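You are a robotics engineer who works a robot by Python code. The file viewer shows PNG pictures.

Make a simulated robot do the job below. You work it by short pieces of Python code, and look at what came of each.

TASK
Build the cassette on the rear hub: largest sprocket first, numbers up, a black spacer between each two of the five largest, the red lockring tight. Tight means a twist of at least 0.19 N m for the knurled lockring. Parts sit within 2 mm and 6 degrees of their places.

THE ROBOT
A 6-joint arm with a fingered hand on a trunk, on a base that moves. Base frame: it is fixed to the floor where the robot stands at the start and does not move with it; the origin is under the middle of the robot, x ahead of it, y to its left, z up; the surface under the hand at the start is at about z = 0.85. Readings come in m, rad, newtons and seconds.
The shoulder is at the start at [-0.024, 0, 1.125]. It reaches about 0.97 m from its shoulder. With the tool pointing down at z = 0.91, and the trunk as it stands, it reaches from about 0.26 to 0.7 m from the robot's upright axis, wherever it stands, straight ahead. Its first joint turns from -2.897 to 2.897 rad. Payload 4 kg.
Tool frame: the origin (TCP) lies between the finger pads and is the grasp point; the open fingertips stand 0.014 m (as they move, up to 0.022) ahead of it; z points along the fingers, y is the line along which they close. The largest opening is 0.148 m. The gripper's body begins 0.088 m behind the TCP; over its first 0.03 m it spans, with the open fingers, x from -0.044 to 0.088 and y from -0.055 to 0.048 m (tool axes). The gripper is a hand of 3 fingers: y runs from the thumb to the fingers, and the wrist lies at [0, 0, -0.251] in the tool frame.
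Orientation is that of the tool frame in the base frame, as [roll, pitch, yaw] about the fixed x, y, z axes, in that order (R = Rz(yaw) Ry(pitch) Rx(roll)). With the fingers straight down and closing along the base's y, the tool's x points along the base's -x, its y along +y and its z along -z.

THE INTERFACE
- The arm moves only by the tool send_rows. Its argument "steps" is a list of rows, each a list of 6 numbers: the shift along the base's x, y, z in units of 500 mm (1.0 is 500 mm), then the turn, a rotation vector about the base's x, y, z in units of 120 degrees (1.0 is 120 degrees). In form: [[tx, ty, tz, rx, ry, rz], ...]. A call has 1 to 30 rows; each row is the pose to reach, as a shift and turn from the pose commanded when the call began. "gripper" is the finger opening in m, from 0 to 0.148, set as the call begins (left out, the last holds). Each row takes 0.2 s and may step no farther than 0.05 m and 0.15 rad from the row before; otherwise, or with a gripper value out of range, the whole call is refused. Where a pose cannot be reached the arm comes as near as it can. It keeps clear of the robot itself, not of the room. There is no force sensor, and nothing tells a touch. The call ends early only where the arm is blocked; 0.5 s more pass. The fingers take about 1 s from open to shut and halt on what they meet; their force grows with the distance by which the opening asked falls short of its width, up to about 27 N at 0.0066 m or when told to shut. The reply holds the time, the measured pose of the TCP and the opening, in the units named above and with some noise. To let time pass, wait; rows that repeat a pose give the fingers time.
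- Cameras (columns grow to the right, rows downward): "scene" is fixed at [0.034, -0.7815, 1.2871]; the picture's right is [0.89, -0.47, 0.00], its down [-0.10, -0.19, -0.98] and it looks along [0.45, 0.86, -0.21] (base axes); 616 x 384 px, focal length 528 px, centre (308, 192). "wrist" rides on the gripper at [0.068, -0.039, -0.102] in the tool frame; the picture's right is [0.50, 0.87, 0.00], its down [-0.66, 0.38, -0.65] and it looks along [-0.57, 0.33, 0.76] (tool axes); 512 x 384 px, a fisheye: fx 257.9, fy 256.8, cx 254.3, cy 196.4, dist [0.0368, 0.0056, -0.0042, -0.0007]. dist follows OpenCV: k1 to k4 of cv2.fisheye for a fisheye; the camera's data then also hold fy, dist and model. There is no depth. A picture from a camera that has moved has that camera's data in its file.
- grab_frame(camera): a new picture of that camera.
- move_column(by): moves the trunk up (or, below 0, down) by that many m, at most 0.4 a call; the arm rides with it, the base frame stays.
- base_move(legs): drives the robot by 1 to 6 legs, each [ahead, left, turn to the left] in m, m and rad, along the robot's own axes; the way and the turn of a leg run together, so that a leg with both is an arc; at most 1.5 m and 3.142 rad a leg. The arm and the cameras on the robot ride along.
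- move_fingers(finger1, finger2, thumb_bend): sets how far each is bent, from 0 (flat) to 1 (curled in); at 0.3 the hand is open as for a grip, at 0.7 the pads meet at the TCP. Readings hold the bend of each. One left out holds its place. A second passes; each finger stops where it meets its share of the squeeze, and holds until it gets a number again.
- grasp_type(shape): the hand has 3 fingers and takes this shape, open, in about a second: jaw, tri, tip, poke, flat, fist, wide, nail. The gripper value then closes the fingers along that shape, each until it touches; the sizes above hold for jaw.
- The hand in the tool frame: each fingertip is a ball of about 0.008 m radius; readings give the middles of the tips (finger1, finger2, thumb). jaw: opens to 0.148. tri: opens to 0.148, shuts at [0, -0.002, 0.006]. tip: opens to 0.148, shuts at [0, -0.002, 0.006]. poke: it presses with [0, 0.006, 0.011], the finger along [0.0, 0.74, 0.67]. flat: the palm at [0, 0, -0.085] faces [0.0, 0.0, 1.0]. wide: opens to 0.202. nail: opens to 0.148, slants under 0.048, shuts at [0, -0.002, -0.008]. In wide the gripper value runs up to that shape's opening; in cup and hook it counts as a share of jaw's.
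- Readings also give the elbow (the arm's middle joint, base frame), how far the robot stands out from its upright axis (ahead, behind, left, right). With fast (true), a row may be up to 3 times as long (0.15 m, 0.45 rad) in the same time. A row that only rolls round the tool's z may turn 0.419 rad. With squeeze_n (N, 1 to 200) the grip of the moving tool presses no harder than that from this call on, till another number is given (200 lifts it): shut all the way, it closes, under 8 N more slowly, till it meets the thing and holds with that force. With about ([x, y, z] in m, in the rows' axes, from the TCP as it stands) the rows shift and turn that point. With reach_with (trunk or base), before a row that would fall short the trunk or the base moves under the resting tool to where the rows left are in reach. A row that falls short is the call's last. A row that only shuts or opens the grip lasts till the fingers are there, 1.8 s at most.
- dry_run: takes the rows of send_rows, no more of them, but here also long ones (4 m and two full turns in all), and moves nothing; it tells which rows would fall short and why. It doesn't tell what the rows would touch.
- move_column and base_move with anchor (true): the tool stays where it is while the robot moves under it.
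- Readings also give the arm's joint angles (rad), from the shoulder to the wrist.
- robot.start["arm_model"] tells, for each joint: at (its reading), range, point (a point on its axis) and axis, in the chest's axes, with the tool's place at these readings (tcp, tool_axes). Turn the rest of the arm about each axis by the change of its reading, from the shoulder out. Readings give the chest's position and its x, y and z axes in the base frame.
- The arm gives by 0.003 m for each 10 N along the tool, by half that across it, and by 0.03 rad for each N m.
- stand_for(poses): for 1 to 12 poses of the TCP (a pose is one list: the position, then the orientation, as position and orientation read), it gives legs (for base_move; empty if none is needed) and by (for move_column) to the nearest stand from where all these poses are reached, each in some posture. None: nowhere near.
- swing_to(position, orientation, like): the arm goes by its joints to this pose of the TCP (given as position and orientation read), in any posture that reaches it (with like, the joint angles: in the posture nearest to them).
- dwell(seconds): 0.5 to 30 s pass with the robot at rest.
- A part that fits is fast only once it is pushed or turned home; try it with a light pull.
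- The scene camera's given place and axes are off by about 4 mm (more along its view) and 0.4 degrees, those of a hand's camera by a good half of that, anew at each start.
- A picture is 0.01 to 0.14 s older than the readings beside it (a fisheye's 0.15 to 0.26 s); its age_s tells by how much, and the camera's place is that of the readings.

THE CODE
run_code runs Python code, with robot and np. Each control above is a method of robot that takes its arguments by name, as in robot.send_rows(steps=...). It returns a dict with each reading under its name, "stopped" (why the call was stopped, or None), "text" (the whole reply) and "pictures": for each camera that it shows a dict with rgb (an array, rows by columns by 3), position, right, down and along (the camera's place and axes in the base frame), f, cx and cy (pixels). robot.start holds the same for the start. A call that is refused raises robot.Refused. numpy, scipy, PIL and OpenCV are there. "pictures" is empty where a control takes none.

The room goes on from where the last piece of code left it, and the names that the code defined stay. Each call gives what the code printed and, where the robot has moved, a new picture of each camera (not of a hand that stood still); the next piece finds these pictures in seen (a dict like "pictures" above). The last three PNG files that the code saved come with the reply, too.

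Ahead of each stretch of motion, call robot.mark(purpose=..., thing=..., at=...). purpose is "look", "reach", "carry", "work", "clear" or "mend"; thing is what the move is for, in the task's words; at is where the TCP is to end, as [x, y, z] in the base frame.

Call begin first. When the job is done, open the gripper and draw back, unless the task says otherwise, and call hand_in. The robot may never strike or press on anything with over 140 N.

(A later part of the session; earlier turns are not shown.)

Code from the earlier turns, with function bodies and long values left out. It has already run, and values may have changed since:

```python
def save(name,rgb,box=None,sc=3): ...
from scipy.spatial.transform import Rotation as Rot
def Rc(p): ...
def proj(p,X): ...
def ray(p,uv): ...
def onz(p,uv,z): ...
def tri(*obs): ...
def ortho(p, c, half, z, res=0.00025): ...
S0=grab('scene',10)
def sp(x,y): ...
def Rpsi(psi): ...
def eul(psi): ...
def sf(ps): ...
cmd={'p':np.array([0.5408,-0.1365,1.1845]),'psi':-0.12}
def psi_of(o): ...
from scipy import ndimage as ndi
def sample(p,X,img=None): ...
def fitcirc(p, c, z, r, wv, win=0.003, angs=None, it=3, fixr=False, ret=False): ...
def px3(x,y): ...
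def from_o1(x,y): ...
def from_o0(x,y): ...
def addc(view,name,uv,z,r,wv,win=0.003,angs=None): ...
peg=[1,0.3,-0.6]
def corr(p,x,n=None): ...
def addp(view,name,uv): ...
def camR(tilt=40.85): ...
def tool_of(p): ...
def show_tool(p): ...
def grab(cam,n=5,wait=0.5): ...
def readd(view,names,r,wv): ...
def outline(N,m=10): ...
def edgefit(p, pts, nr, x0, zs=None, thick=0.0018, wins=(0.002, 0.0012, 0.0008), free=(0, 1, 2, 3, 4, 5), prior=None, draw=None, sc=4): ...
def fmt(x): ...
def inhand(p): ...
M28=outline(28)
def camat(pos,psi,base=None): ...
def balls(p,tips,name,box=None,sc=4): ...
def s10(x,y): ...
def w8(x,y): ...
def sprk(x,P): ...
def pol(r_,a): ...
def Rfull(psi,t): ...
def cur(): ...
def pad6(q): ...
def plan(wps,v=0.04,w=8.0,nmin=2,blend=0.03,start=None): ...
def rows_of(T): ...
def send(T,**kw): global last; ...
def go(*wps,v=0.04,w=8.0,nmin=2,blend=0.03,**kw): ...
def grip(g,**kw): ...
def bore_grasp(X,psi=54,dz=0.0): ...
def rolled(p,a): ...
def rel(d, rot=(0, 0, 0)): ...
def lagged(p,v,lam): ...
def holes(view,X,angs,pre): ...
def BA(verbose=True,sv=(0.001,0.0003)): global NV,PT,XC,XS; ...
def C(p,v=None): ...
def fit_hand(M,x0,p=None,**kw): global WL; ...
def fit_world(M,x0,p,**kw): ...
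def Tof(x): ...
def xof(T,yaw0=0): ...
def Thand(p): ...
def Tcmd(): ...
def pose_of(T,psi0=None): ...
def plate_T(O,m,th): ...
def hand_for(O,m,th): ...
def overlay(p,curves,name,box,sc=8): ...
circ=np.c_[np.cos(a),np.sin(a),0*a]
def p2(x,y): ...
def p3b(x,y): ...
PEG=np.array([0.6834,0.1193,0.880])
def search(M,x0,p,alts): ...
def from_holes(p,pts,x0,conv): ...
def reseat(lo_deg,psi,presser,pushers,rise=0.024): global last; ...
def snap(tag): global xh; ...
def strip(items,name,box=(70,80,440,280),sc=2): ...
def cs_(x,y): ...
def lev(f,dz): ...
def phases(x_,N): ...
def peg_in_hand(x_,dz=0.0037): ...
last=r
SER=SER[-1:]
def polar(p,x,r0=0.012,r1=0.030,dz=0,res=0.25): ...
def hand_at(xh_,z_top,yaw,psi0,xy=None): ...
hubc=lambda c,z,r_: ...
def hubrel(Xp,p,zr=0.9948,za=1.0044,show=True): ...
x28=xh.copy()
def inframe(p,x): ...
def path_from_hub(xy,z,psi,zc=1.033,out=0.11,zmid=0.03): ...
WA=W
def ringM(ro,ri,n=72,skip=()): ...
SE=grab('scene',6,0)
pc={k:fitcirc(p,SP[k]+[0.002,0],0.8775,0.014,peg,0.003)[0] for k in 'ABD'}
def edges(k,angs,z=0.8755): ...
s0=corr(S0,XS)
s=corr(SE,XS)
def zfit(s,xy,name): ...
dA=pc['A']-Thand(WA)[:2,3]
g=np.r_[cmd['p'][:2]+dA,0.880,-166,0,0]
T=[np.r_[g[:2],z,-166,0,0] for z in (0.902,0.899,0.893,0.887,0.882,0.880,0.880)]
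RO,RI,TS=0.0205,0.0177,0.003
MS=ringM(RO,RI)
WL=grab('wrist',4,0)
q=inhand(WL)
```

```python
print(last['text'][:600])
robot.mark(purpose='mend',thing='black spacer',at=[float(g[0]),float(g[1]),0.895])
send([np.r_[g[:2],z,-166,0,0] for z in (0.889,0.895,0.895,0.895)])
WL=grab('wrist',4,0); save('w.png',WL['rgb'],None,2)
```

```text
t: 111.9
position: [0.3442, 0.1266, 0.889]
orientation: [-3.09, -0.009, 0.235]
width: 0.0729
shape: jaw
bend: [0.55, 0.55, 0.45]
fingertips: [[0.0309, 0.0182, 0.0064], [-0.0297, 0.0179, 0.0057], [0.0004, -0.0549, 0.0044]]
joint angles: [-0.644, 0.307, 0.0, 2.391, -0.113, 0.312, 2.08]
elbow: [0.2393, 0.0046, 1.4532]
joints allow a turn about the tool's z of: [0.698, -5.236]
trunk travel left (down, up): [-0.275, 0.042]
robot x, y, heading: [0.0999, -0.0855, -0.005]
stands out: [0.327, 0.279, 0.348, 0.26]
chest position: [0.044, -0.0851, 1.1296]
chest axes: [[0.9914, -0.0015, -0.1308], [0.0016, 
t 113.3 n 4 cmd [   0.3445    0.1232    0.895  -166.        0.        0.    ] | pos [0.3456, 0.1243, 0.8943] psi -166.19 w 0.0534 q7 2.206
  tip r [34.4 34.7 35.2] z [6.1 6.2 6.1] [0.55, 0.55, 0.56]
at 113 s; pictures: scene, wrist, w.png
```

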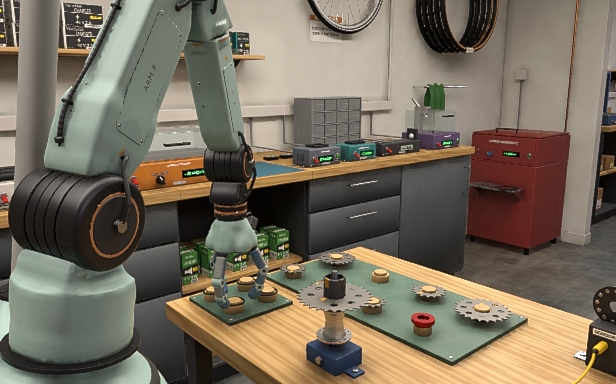

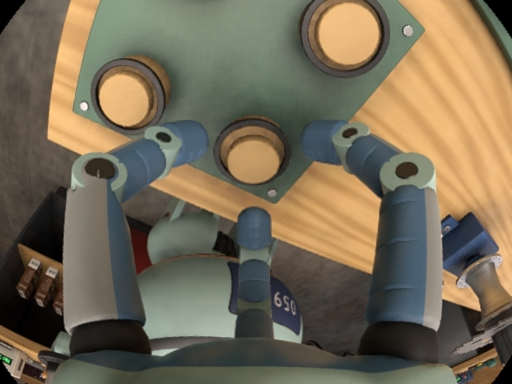

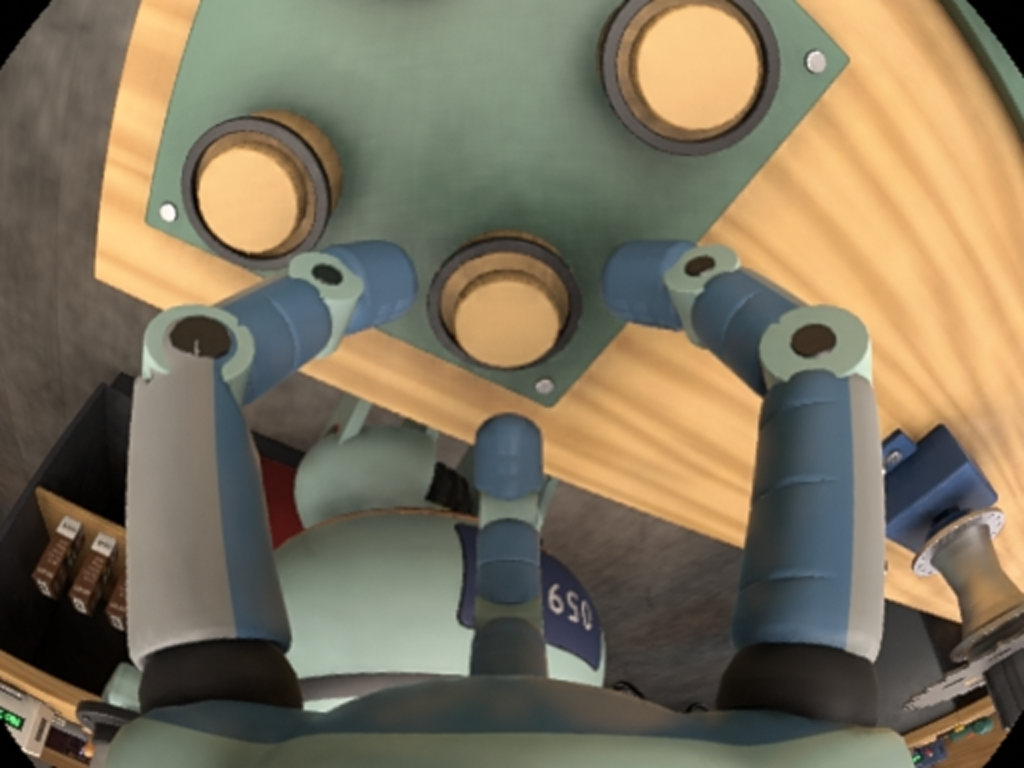

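```python
def fit_ring(x0,p=None,free=(0,1,2,4,5),prior=None,wins=(0.002,0.0015,0.001,0.0008),draw=None,M=None):
    global WL
    WL=p=grab('wrist',4,0) if p is None else p
    x,e,n=edgefit(inhand(p),*(MS if M is None else M),x0,thick=TS,wins=wins,free=free,prior=prior,draw=draw,sc=8); print('  ring in hand',fmt(x),round(e,2),n); return x
q=inhand(WL)
c,r_,e=fitcirc(q,[0,0],0.8787-0.895,0.014,peg,0.003); print((c*1e3).round(2),round(r_*1e3,2),round(e,2))
x=fit_ring([-0.002,-0.001,0.8758-0.895,0,0,0],WL,free=(0,1,2),draw='f.png')
Rz=lambda d: Rot.from_rotvec([0,0,np.radians(d)]).as_matrix()
d=(Rz(cmd['psi'])@np.r_[(c*0.7+x[:2]*0.3),0])[:2]; print(d)
g=np.r_[cmd['p'][:2]+d,0.880,-166,0,0]
robot.mark(purpose='reach',thing='black spacer',at=[float(v) for v in g[:3]])
send([np.r_[g[:2],z,-166,0,0] for z in (0.891,0.885,0.881,0.880,0.880)])
x=fit_ring([x[0]-c[0]*.7,x[1]-c[1]*.7,-0.004,0,0,0],free=(0,1,2),draw='f2.png'); q=inhand(WL)
for z in (-0.003,-0.0015,0.0):
    c,r_,e=fitcirc(q,[0,0],z,0.014,peg,0.003); print(z,(c*1e3).round(2),round(r_*1e3,2),round(e,2))
```

```text
[0.98 0.26] 14.21 0.09
  ring in hand xyz [-0.003  -0.0028 -0.0159] yaw 0.00 tilt [0. 0.] 0.31 131
[0.00005454 0.0006924 ]
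t 114.4 n 5 cmd [   0.3445    0.1239    0.88   -166.        0.        0.    ] | pos [0.3443, 0.1246, 0.8804] psi -166.19 w 0.0536 q7 2.232
  tip r [34.4 34.7 35.2] z [6.1 6.2 6.1] [0.55, 0.55, 0.56]
  ring in hand xyz [-0.0027 -0.0021 -0.0029] yaw 0.00 tilt [0. 0.] 0.34 128
-0.003 [1.35 0.99] 14.23 0.08
-0.0015 [0.36 0.43] 14.03 0.08
0.0 [-0.62 -0.13] 13.82 0.08
at 114 s; pictures: scene, wrist, f.png, f2.png
```

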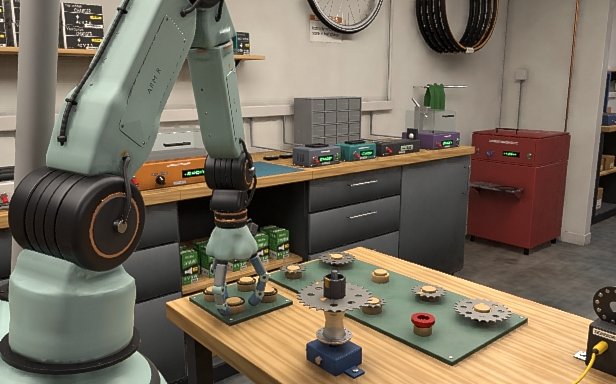

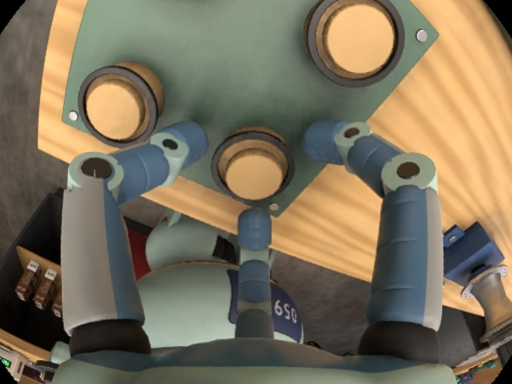

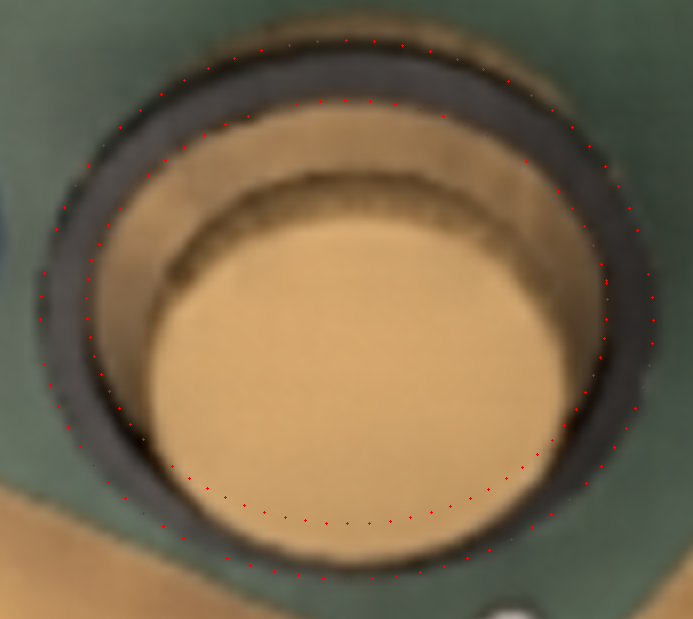

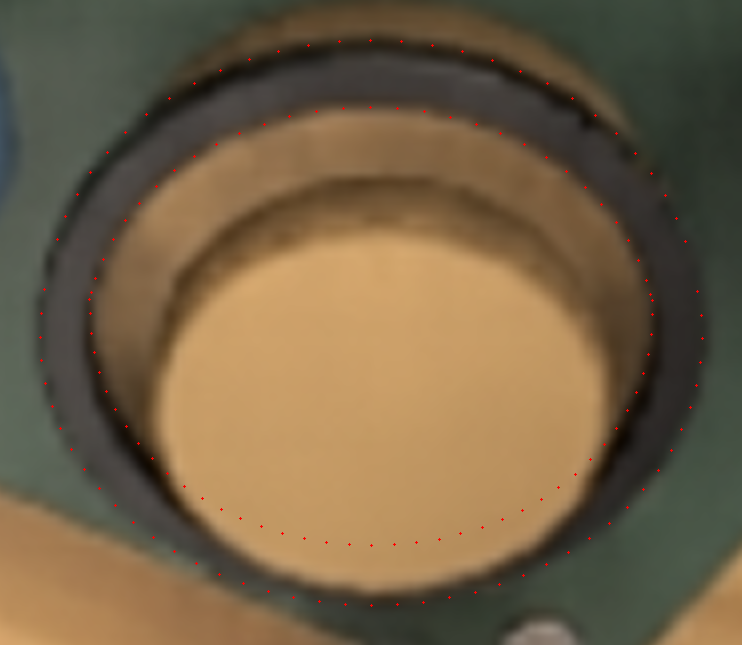

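```python
send([cur()]*3,gripper=0.034,squeeze_n=4)
xh=fit_ring([0,-0.001,-0.004,0,0,0],draw='f.png',wins=(0.003,0.002,0.0015,0.001),prior=[.01,.01,.002,1,.05,.05])
save('w.png',WL['rgb'],(170,100,340,260),6)
```

```text
t 115.8 n 3 cmd [   0.3445    0.1239    0.88   -166.        0.        0.    ] | pos [0.3444, 0.1248, 0.8805] psi -166.19 w 0.0406 q7 2.232
  tip r [25.9 27.4 28.3] z [5.9 6.  6. ] [0.6, 0.59, 0.58]
  ring in hand xyz [ 0.0003 -0.0005 -0.0008] yaw 0.00 tilt [-0.11  0.16] 0.3 144
at 116 s; pictures: scene, wrist, f.png, w.png
```

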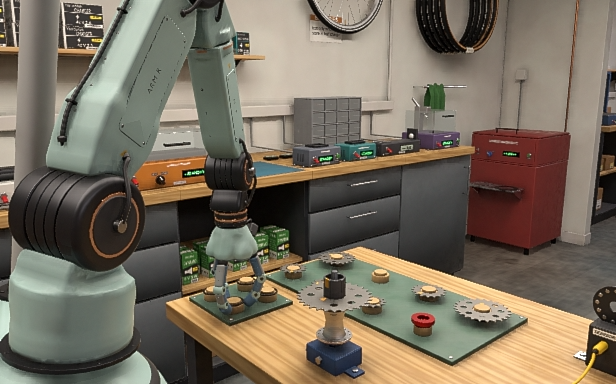

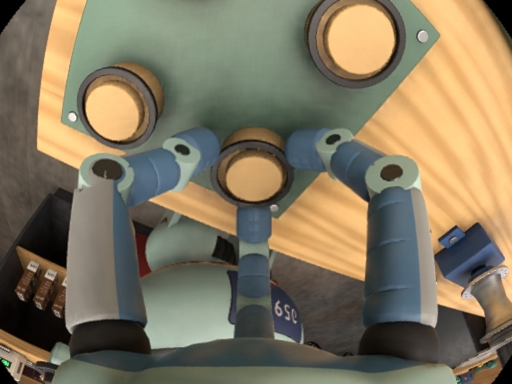

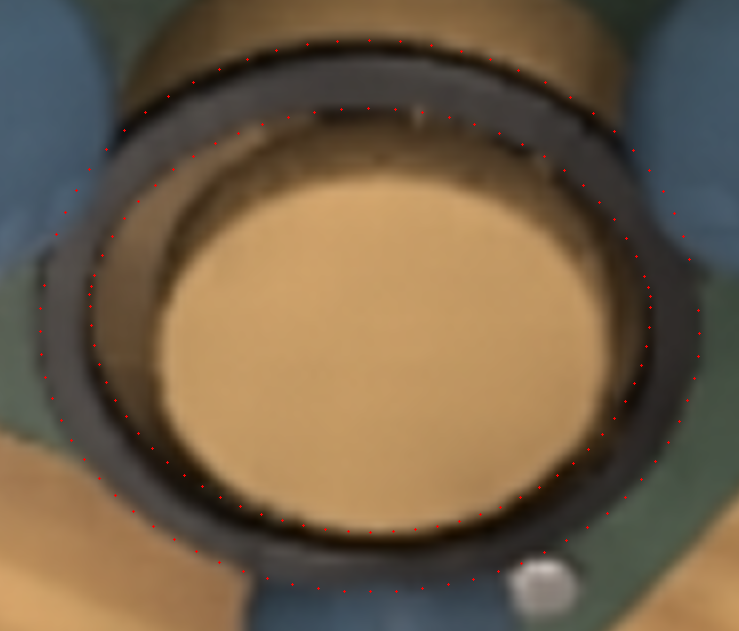

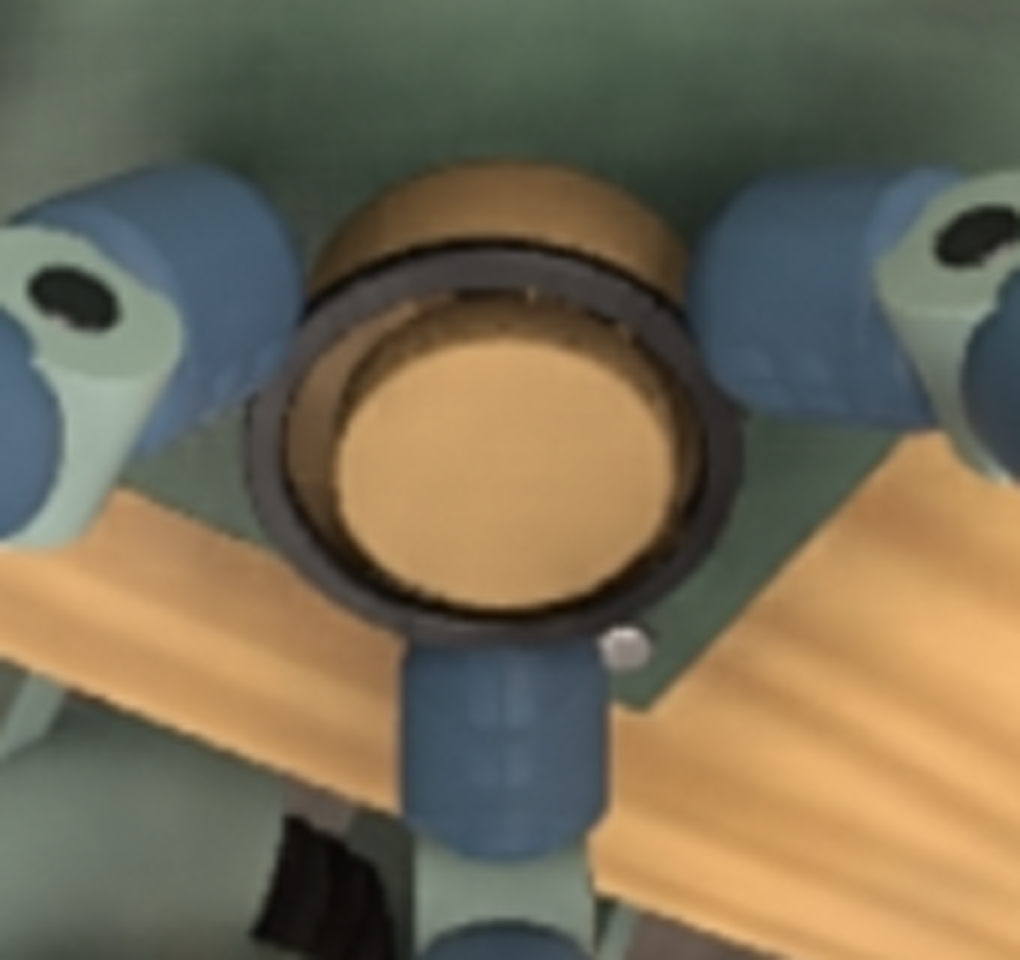

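```python
g=cur()
robot.mark(purpose='carry',thing='black spacer',at=[0.4262,-0.1187,1.003])
send([g+[0,0,z,0,0,0] for z in (0.0015,0.004,0.008,0.013,0.018,0.018)])
xh=fit_ring(xh,draw='f.png',wins=(0.003,0.002,0.0015,0.001),prior=[.01,.01,.004,1,.1,.1])
save('w.png',WL['rgb'],(170,100,340,260),6)
```

```text
t 117.1 n 6 cmd [   0.3445    0.1239    0.898  -166.        0.        0.    ] | pos [0.3459, 0.1247, 0.8989] psi -166.19 w 0.0403 q7 2.203
  tip r [25.9 27.4 28.3] z [5.9 6.  6. ] [0.6, 0.59, 0.58]
  ring in hand xyz [-0.0001 -0.0007 -0.0007] yaw 0.00 tilt [-1.13 -0.01] 0.22 143
at 117 s; pictures: scene, wrist, f.png, w.png
```

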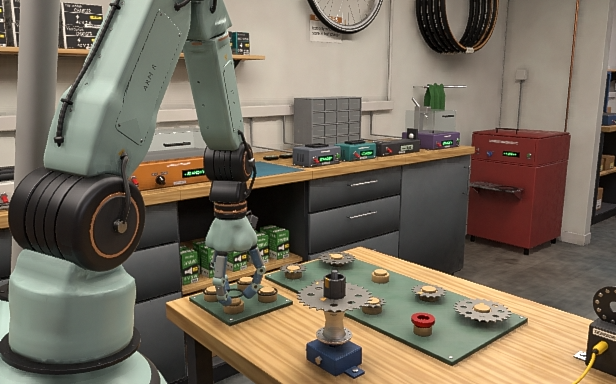

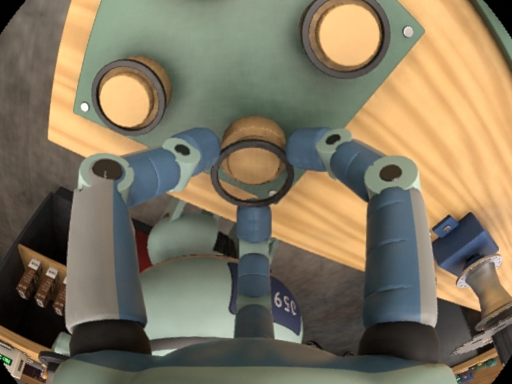

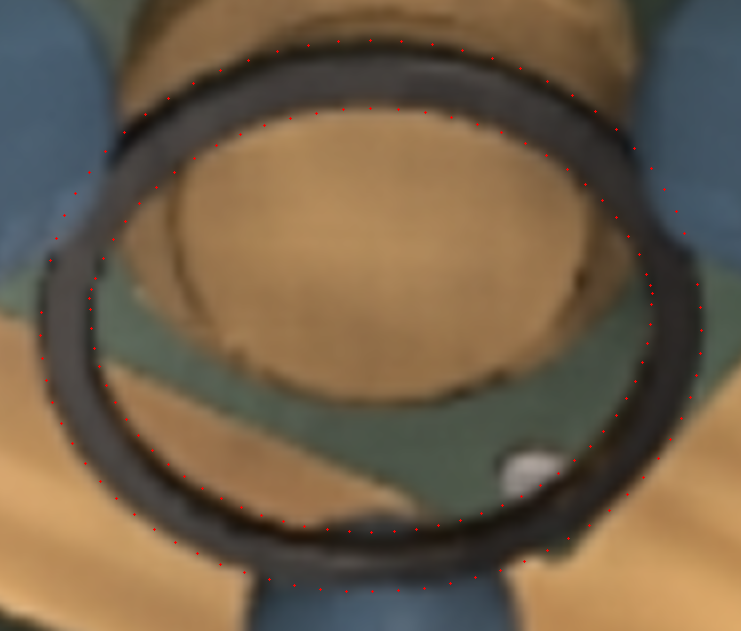

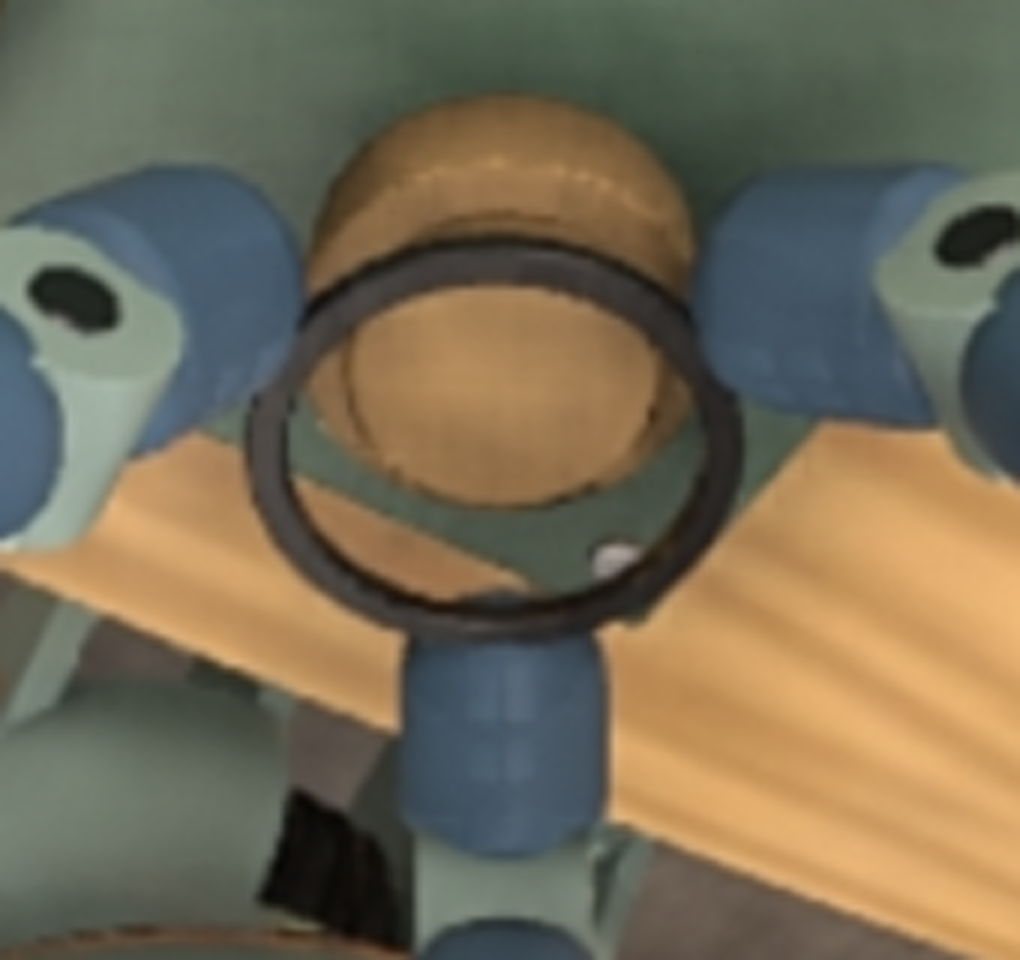

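```python
q=inhand(WL)
def ringM(ro,ri,n=90):
    a=np.arange(n)*2*np.pi/n; u=np.c_[np.cos(a),np.sin(a)]; d=np.degrees(a)
    ok=np.all([np.abs((d-f+180)%360-180)>w for f,w in((30,22),(150,24),(270,24))],0)
    ok2=np.all([np.abs((d-f+180)%360-180)>w for f,w in((30,14),)],0)
    return np.r_[u[ok]*ro,u[ok2]*ri], np.r_[u[ok],-u[ok2]]
for ts in (0.002,0.0025,0.003,0.0035):
    for ri in (0.0174,0.0176,0.0178):
        x,e,n=edgefit(q,*ringM(0.0205,ri),xh,thick=ts,wins=(0.0015,0.001),free=(0,1,2,4,5)); print(ts,ri,fmt(x),round(e,3))
```

```text
0.002 0.0174 xyz [-0.0005 -0.0009 -0.0004] yaw 0.00 tilt [-1.18  0.01] 0.25
0.002 0.0176 xyz [-0.0001 -0.0006 -0.001 ] yaw 0.00 tilt [-1.09  0.36] 0.391
0.002 0.0178 xyz [ 0.0006 -0.0002 -0.002 ] yaw 0.00 tilt [-0.54  0.71] 0.437
0.0025 0.0174 xyz [-0.0004 -0.0009 -0.0004] yaw 0.00 tilt [-0.91 -0.42] 0.147
0.0025 0.0176 xyz [-0.0002 -0.0007 -0.0007] yaw 0.00 tilt [-1.21 -0.04] 0.246
0.0025 0.0178 xyz [ 0.0002 -0.0004 -0.0013] yaw 0.00 tilt [-1.31  0.21] 0.386
0.003 0.0174 xyz [-0.0001 -0.0007 -0.0006] yaw 0.00 tilt [-0.46 -1.13] 0.172
0.003 0.0176 xyz [ 0.     -0.0006 -0.0008] yaw 0.00 tilt [-0.8 -0.6] 0.173
0.003 0.0178 xyz [ 0.0001 -0.0005 -0.001 ] yaw 0.00 tilt [-1.21 -0.1 ] 0.249
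0.0035 0.0174 xyz [ 0.0001 -0.0006 -0.0007] yaw 0.00 tilt [ 0.03 -2.09] 0.234
0.0035 0.0176 xyz [ 0.0004 -0.0004 -0.0011] yaw 0.00 tilt [-0.26 -1.59] 0.2
0.0035 0.0178 xyz [ 0.0005 -0.0003 -0.0014] yaw 0.00 tilt [-0.6  -0.92] 0.199
at 117 s; pictures: none, as the robot has not moved
```

```python
TS=0.0028; RI=0.0175; MS=ringM(RO,RI)
xh=fit_ring(xh,WL,wins=(0.0015,0.001))
def Tcmd(c=None):
    c=cur() if c is None else np.array(c,float); return Tof(np.r_[c[:3],np.radians(c[3:6])])
c28=[0.4263,-0.1205,0.9573,-166.26,2.8776,1.2347]
print('hub in cmd frame',fmt(xof(Tcmd(c28)@Tof(x28))))
HC=xof(Tcmd(c28)@Tof(x28))[:2]
def path_to_hub(gp,zc=1.03,out=0.085,rise=0.03):
    c=cur(); d=c[:2]-gp[:2]; L=np.linalg.norm(d); d/=L; f=1-out/L*0.6
    return [c+[0,0,rise,0,0,0], np.r_[gp[:2]+d*out,zc,c[3:]+(gp[3:]-c[3:])*f], np.r_[gp[:2],zc,gp[3:]], gp]
gp=hand_at(xh,0.9935+0.003+0.003,-166,-166,HC); print(gp)
T=plan(path_to_hub(gp),v=0.028,blend=0.018); print(T[:,:3].round(3))
robot.mark(purpose='carry',thing='black spacer',at=[float(v) for v in gp[:3]])
send(list(T)+[T[-1],T[-1]])
xh=fit_ring(xh,draw='f.png',wins=(0.0015,0.001))
save('w.png',WL['rgb'],(195,120,315,230),9)
```

```text
ring in hand xyz [-0.0002 -0.0007 -0.0006] yaw 0.00 tilt [-0.82 -0.56] 0.16 136
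hub in cmd frame xyz [ 0.4262 -0.1189  0.9639] yaw -165.61 tilt [0.27 0.21]
[   0.42622231   -0.11967293    1.00015041 -166.           -0.65800378
   -0.74247723]
[[ 0.345  0.124  0.906]
 [ 0.346  0.12   0.928]
 [ 0.353  0.099  0.944]
 [ 0.36   0.077  0.958]
 [ 0.368  0.054  0.972]
 [ 0.375  0.032  0.986]
 [ 0.383  0.009  1.   ]
 [ 0.39  -0.013  1.014]
 [ 0.398 -0.036  1.026]
 [ 0.407 -0.061  1.03 ]
 [ 0.415 -0.088  1.03 ]
 [ 0.424 -0.113  1.028]
 [ 0.426 -0.12   1.008]
 [ 0.426 -0.12   1.   ]]
t 120.4 n 16 cmd [   0.4262   -0.1197    1.0002 -166.       -0.658    -0.7425] | pos [0.426, -0.1209, 1.0015] psi -166.02 w 0.0395 q7 1.223
  tip r [25.2 27.6 27.8] z [5.7 5.9 6.5] [0.61, 0.59, 0.59]
  ring in hand xyz [ 0.0011 -0.0009 -0.0011] yaw 0.00 tilt [1.25 1.54] 0.22 136
at 120 s; pictures: scene, wrist, f.png, w.png
```

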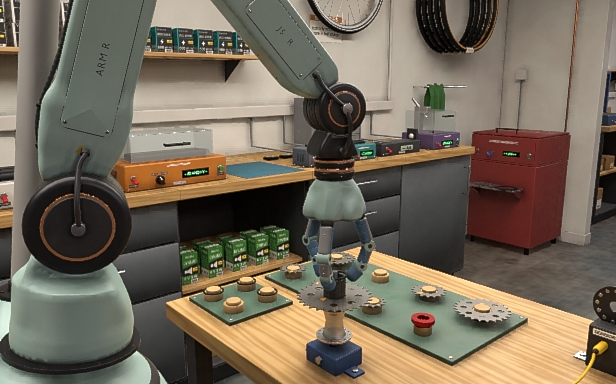

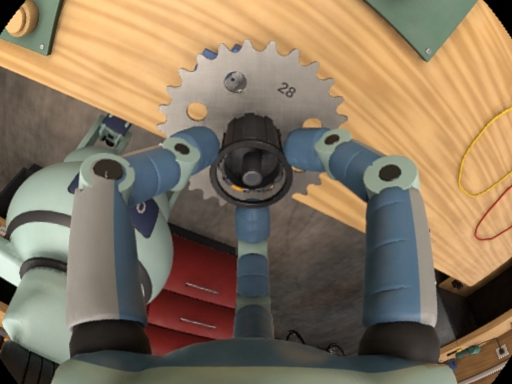

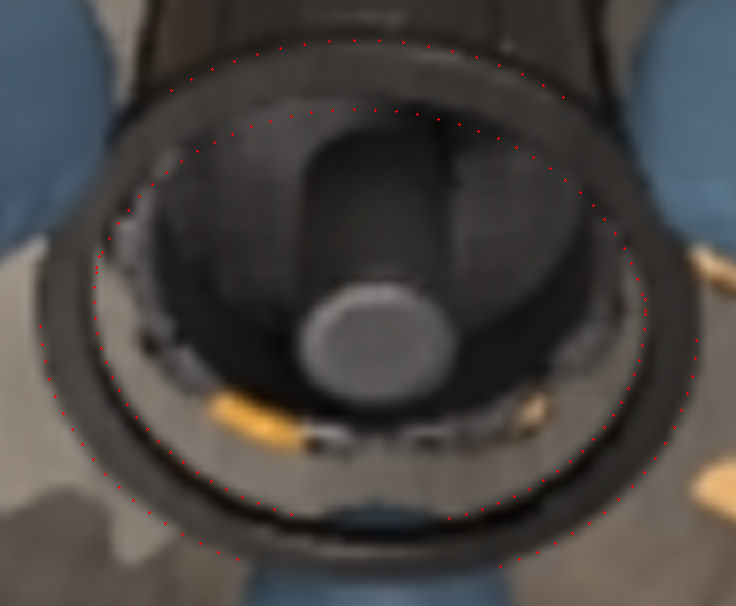

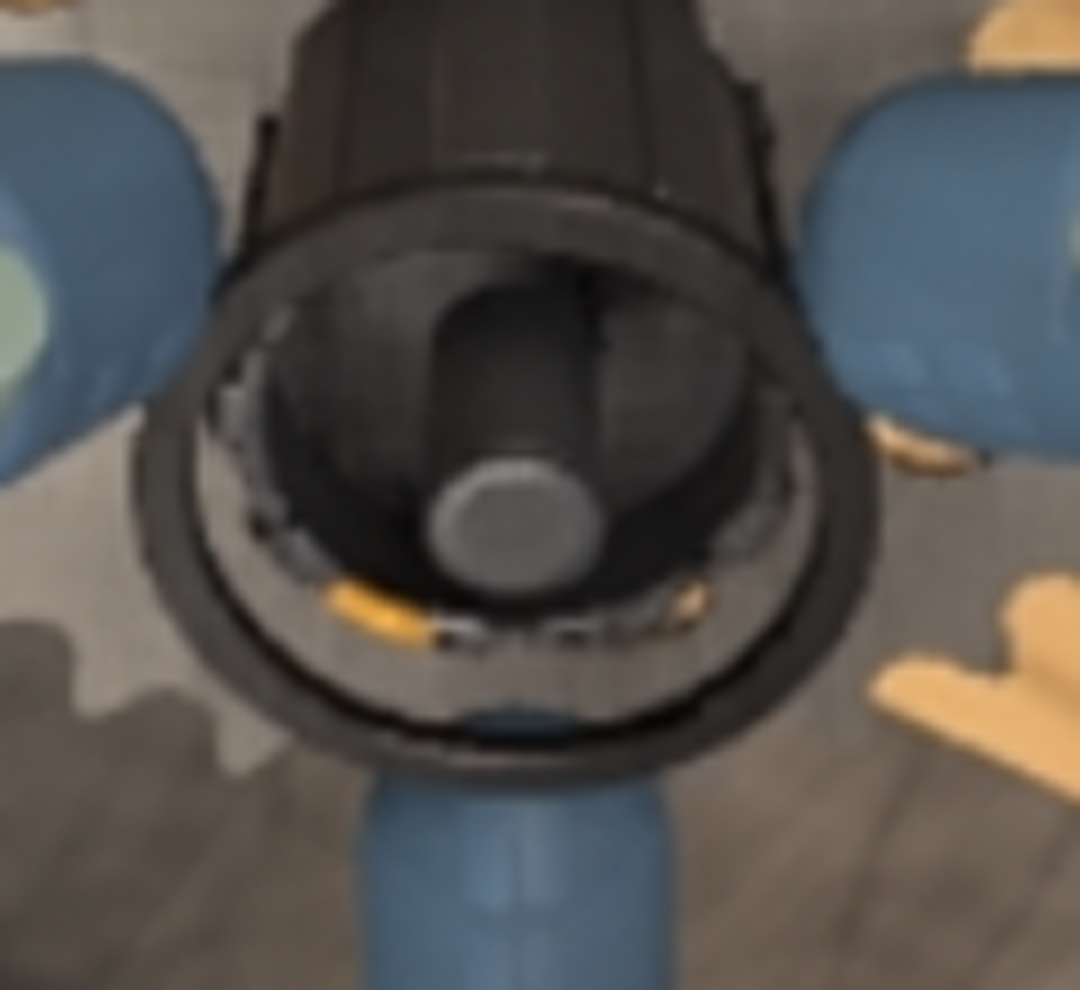

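```python
def fingermask(p):
    im=p['rgb'].astype(np.float32); r,g,b=im[...,0],im[...,1],im[...,2]
    m=(b>r*1.25+4)|((g>r*1.06+2)&(g>b))
    m=ndi.binary_opening(m,iterations=1)
    return ndi.binary_dilation(m,iterations=4)
def vis(q,M,x,p,extra=None):
    m=fingermask(p); U=np.round(proj(q,sprk(x,np.c_[M[0],np.zeros(len(M[0]))]))).astype(int)
    ok=(U[:,0]>2)&(U[:,0]<509)&(U[:,1]>2)&(U[:,1]<381); U=np.clip(U,0,[511,383]); ok&=~m[U[:,1],U[:,0]]
    if extra is not None: ok&=extra(U)
    return M[0][ok],M[1][ok]
Z28=0.9639; X28=np.r_[HC,Z28,np.radians(-165.6),0,0]
def hub_in_hand(p,draw=None,x0=None):
    q=inhand(p); x=xof(np.linalg.inv(Tcmd())@Tof(X28),np.radians(-165.6-cmd['psi'])) if x0 is None else x0
    x,e,n=edgefit(q,*vis(q,M28,x,p),x,wins=(0.003,0.002,0.0012,0.0008),draw=draw,prior=[.003,.003,.003,.05,.004,.004]); print('  28T in hand',fmt(x),round(e,2),n)
    qp=inframe(q,np.r_[x[:3],0,x[4:]])
    c1,r1,e1=fitcirc(qp,[0,0],0.0297,0.0144,[-1,-1,-1],0.0012,angs=np.arange(-100,101,4)+30)
    c2,r2,e2=fitcirc(qp,[0,0],0.0396,0.0045,[1,1,1],0.0015)
    print('  rim',(c1*1e3).round(2),round(r1*1e3,2),round(e1,2),'axle',(c2*1e3).round(2),round(r2*1e3,2),round(e2,2))
    return x,qp
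xb,qp=hub_in_hand(WL,'f.png')
xr=xof(np.linalg.inv(Tof(np.r_[xb[:3],0,xb[4:]]))@Tof(xh)); print('ring rel',fmt(xr))
overlay(qp,[(sprk(xr,circ*RO),(255,0,0)),(sprk(xr,circ*RI),(255,0,0)),(circ*0.0144+[0,0,0.0297],(0,255,0)),(circ*0.0172+[0,0,0.0297],(0,255,0)),(circ*0.0045+[0,0,0.0396],(0,255,0))],'o.png',np.array([200,125,305,215]),10)
```

```text
28T in hand xyz [-0.0018 -0.002  -0.0364] yaw 0.52 tilt [-1.02 -0.1 ] 0.26 215
  rim [ 0.2  -0.49] 14.18 0.12 axle [-0.58 -0.76] 4.53 0.08
ring rel xyz [0.0029 0.0005 0.0353] yaw 0.01 tilt [2.27 1.64]
at 120 s; pictures: f.png, o.png
```

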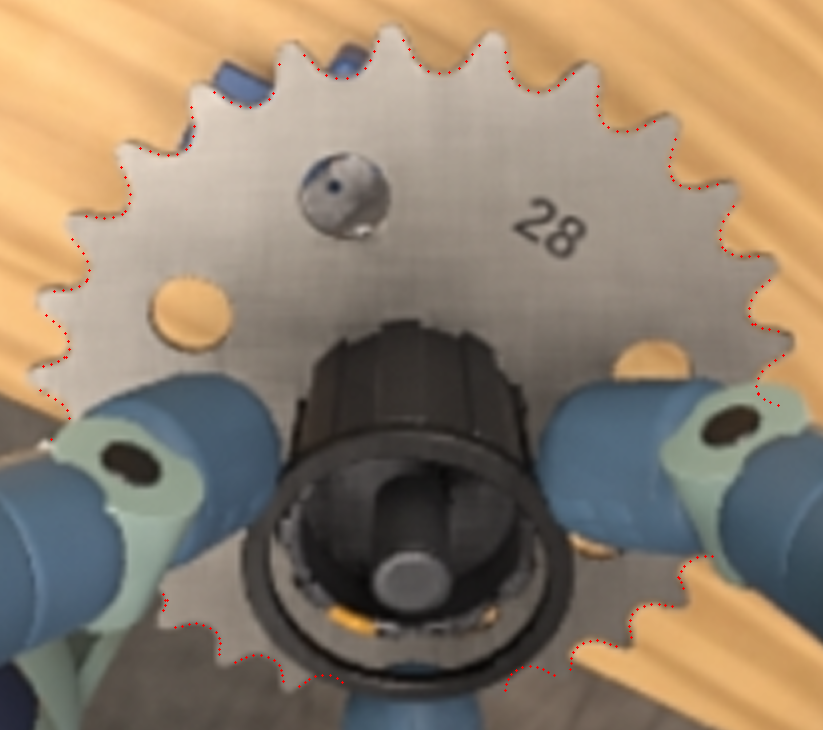

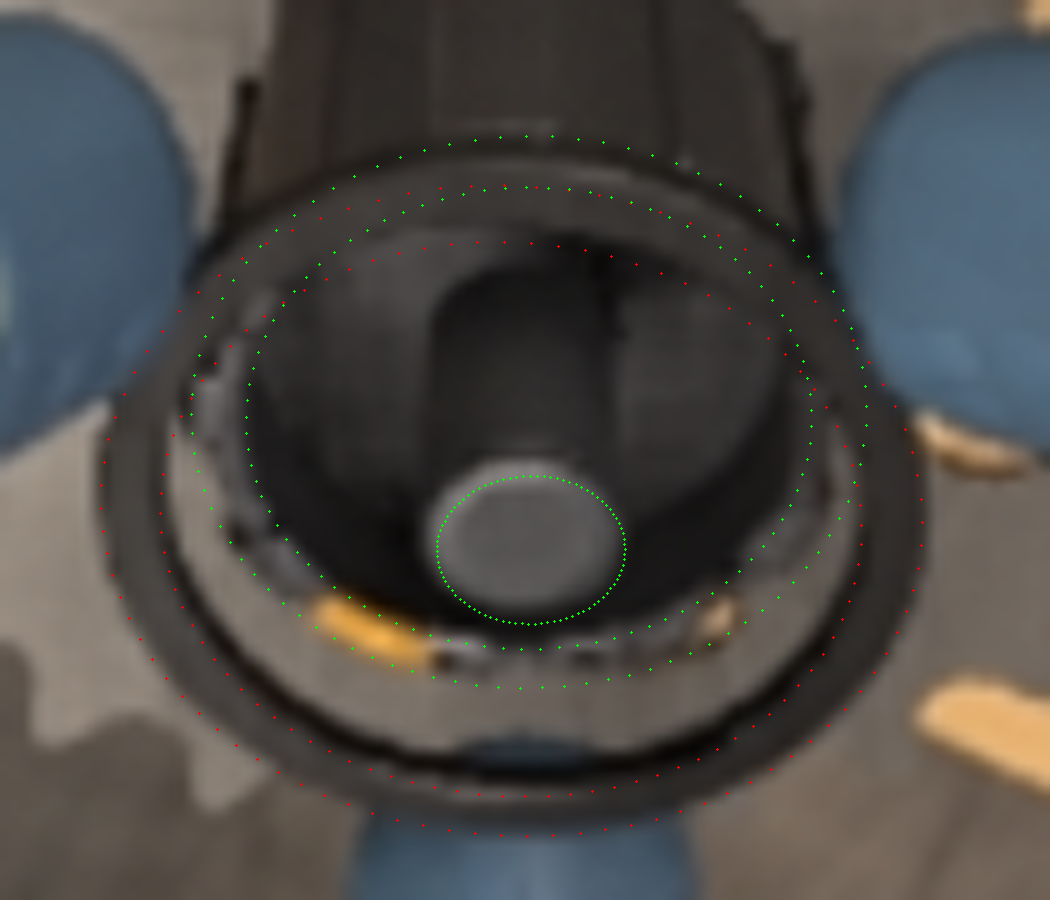

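```python
xh0=np.array([0.0001,-0.0012,-0.0006,0,np.radians(-0.8),np.radians(-0.56)])
g=rel([-0.0020,-0.0006,-0.0016])
send([g,g,g])
xh=fit_ring(xh0,wins=(0.001,0.0008),prior=[.001,.001,.0003,1,.005,.005])
xb,qp=hub_in_hand(WL)
xr=xof(np.linalg.inv(Tof(np.r_[xb[:3],0,xb[4:]]))@Tof(xh)); print('ring rel',fmt(xr))
overlay(qp,[(sprk(xr,circ*RO),(255,0,0)),(sprk(xr,circ*RI),(255,0,0)),(circ*0.0144+[0,0,0.0297],(0,255,0)),(circ*0.0172+[0,0,0.0297],(0,255,0)),(circ*0.0045+[0,0,0.0396],(0,255,0))],'o.png',np.array([200,125,305,215]),10)
```

```text
t 121.1 n 3 cmd [   0.428    -0.1186    0.9986 -166.       -0.658    -0.7425] | pos [0.4283, -0.1189, 0.9999] psi -166.02 w 0.0395 q7 1.232
  tip r [25.2 27.6 27.8] z [5.7 5.9 6.5] [0.61, 0.59, 0.59]
  ring in hand xyz [ 0.001  -0.0008 -0.0011] yaw 0.00 tilt [1.24 1.59] 0.19 136
  28T in hand xyz [ 0.0013 -0.0012 -0.035 ] yaw 0.42 tilt [-1.29 -0.38] 0.28 211
  rim [-0.1  -0.56] 14.28 0.09 axle [-0.5  -0.78] 4.49 0.06
ring rel xyz [-0.0001 -0.0004  0.0339] yaw 0.01 tilt [2.54 1.97]
at 121 s; pictures: scene, wrist, o.png
```

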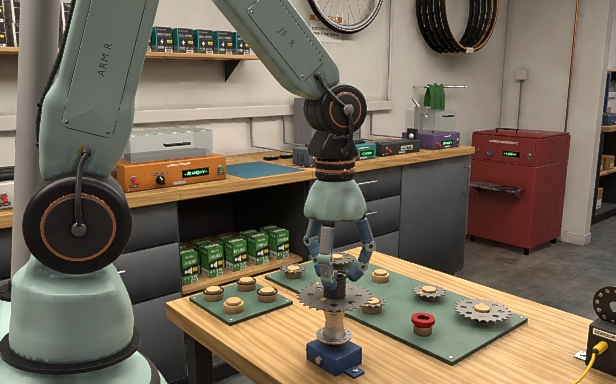

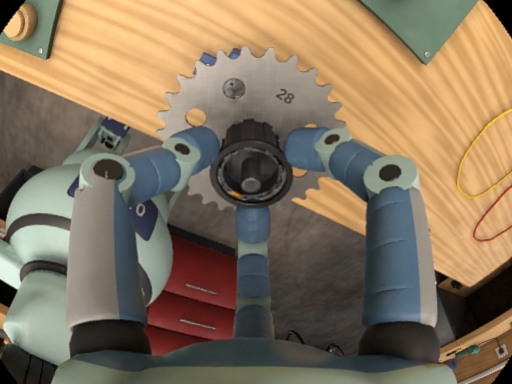

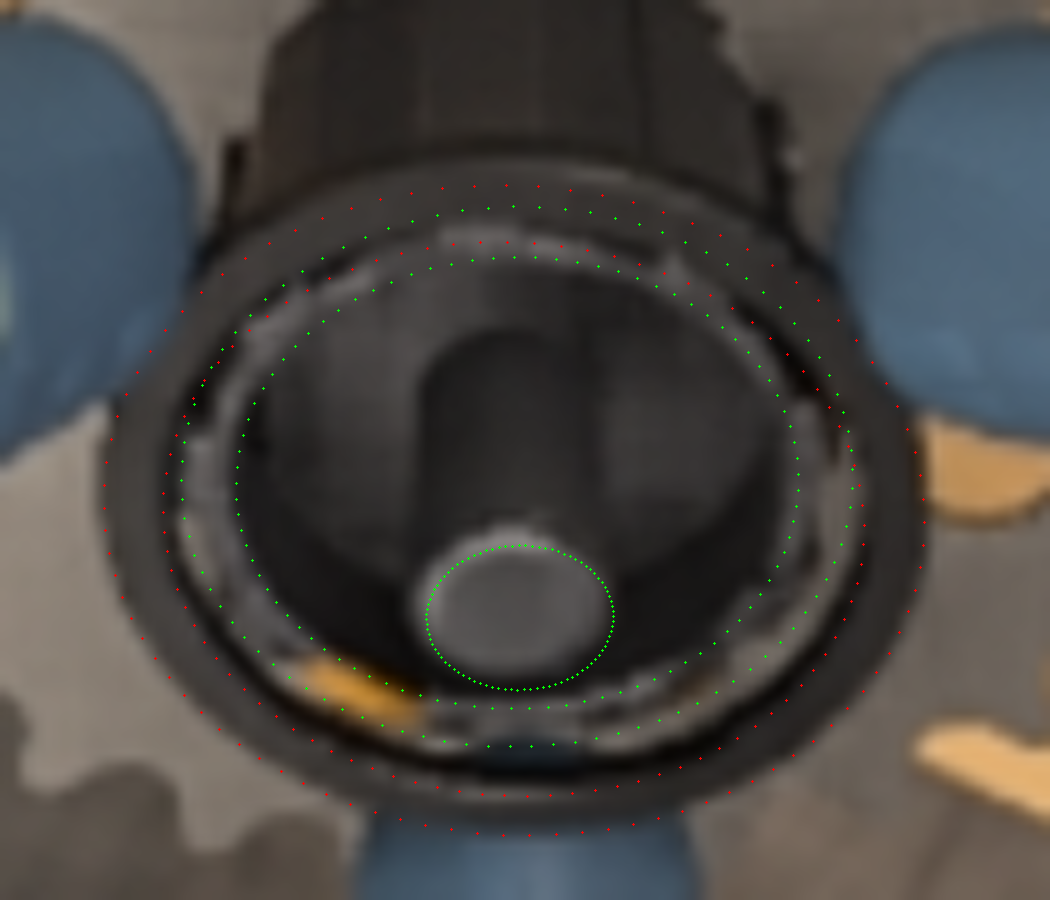

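```python
g=rel([0.0003,0.0002,0])
send([g+[0,0,-z,0,0,0] for z in (0.001,0.0022,0.0034,0.0046,0.0046)])
xh=fit_ring(xh,wins=(0.001,0.0008),prior=[.001,.001,.001,1,.02,.02])
xb,qp=hub_in_hand(WL)
xr=xof(np.linalg.inv(Tof(np.r_[xb[:3],0,xb[4:]]))@Tof(xh)); print('ring rel',fmt(xr))
save('w.png',WL['rgb'],(195,120,315,230),9)
```

```text
t 122.6 n 5 cmd [   0.4278   -0.1189    0.994  -166.       -0.658    -0.7425] | pos [0.4268, -0.1189, 0.9957] psi -166.02 w 0.0377 q7 1.234
  tip r [21.9 24.7 27.1] z [5.  4.5 4.9] [0.63, 0.61, 0.59]
  ring in hand xyz [ 0.0006 -0.0005 -0.0007] yaw 0.00 tilt [ 1.66 -1.15] 0.56 114
  28T in hand xyz [ 0.0018 -0.0003 -0.03  ] yaw 0.42 tilt [-1.17 -0.33] 0.27 209
  rim [-0.12 -0.66] 14.46 0.13 axle [-0.64 -0.73] 4.49 0.09
ring rel xyz [-0.0011 -0.0007  0.0293] yaw -0.02 tilt [ 2.83 -0.82]
at 123 s; pictures: scene, wrist, w.png
```

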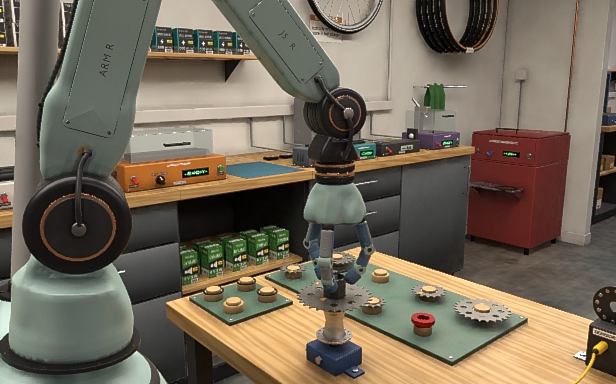

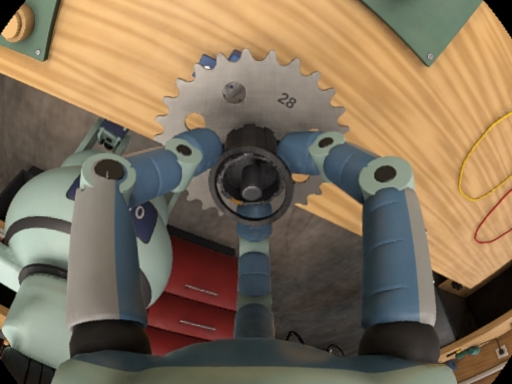

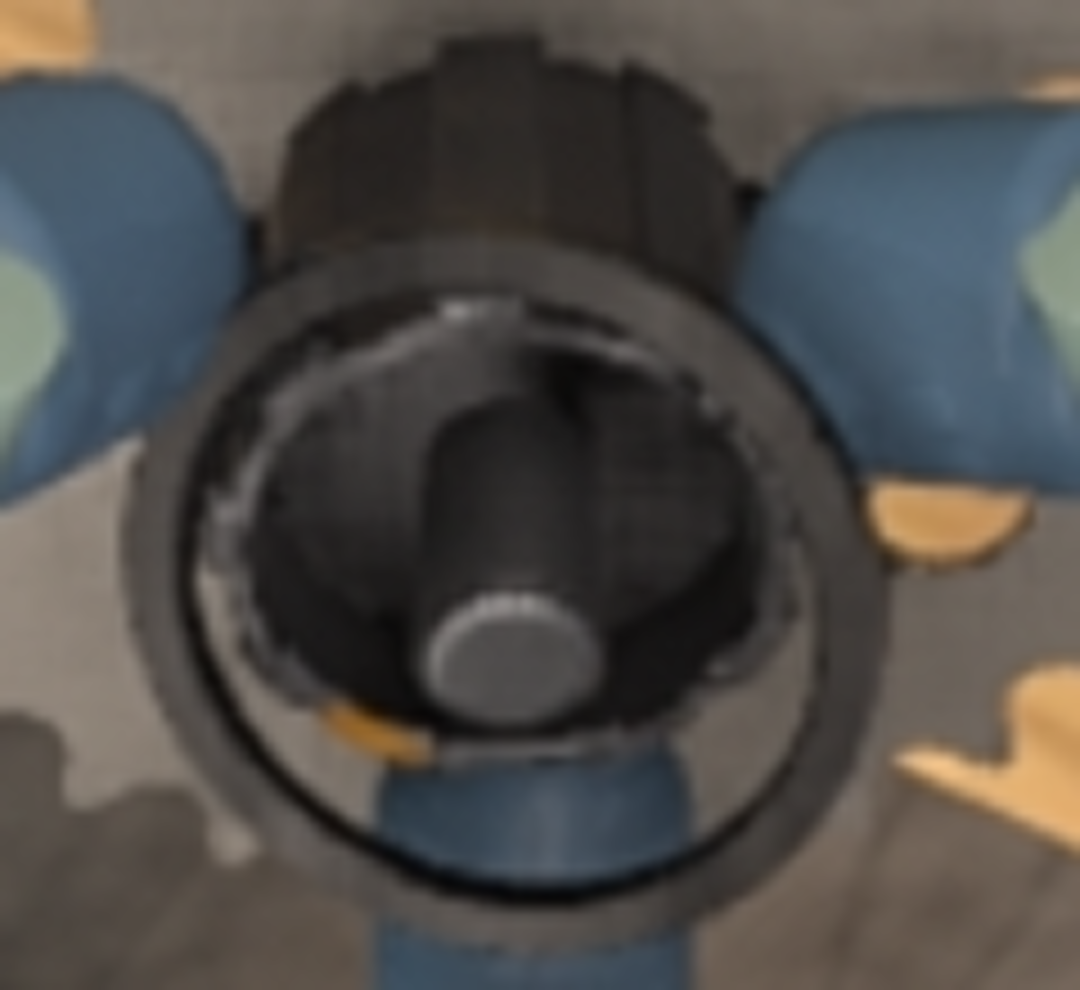

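```python
q=inhand(WL); MF=(np.r_[circ[:-1,:2]*RO,circ[:-1,:2]*RI],np.r_[circ[:-1,:2],-circ[:-1,:2]])
best=[]
for z in (0.002,0.005,0.008):
  for tx in (0,8,16):
    for ty in (-15,-8,0):
        x0=np.array([0.001,0,z,0,np.radians(tx),np.radians(ty)])
        # keep the image centre
        u=np.array([251.5,186.]); x0[:3]=onz(q,u,z)
        x,e,n=edgefit(q,*MF,x0,thick=TS,wins=(0.002,0.0015,0.001),free=(0,1,2,4,5)); best.append((e,n,x))
best.sort(key=lambda b:b[0])
for b in best[:5]: print(round(b[0],2),b[1],fmt(b[2]))
xh=best[0][2]
xr=xof(np.linalg.inv(Tof(np.r_[xb[:3],0,xb[4:]]))@Tof(xh)); print('ring rel',fmt(xr))
overlay(qp,[(sprk(xr,circ*RO),(255,0,0)),(sprk(xr,circ*RI),(255,0,0)),(circ*0.0172+[-0.0002,-0.0006,0.0297],(0,255,0))],'o.png',np.array([200,135,305,230]),10)
for a in range(0,360,30): print(a,(sprk(xr,np.array(pol(RI,a))-[0,0,TS])*1e3-[-0.2,-0.6,29.7]).round(1), round(np.linalg.norm((sprk(xr,np.array(pol(RI,a))-[0,0,TS])*1e3-[-0.2,-0.6,29.7])[:2]),1))
S=grab('scene',6,0); save('s.png',S['rgb'],(300,250,370,310),14)
```

```text
0.23 177 xyz [ 0.001  -0.0021  0.0079] yaw 0.00 tilt [19.08 -3.03]
0.25 175 xyz [ 0.0011 -0.0019  0.0076] yaw 0.00 tilt [18.9  -3.63]
0.25 178 xyz [ 0.0009 -0.0022  0.0079] yaw 0.00 tilt [19.47 -2.96]
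0.26 178 xyz [ 0.0009 -0.0022  0.0079] yaw 0.00 tilt [19.51 -2.95]
0.26 178 xyz [ 0.0009 -0.0022  0.008 ] yaw 0.00 tilt [19.51 -2.9 ]
ring rel xyz [-0.0006 -0.0025  0.0379] yaw -0.09 tilt [20.24 -2.72]
0 [17.2 -1.1  6.4] 17.2
30 [14.8  7.1  9.3] 16.4
60 [ 8.3 13.2 11.2] 15.6
90 [-0.4 15.4 11.6] 15.5
120 [-9.1 13.3 10.4] 16.2
150 [-15.5   7.4   7.9] 17.2
180 [-17.8  -0.8   4.7] 17.8
210 [-15.4  -9.    1.8] 17.8
240 [ -8.9 -15.1  -0.1] 17.6
270 [ -0.2 -17.4  -0.5] 17.4
300 [  8.5 -15.3   0.7] 17.5
330 [14.9 -9.3  3.2] 17.6
at 123 s; pictures: o.png, s.png
```

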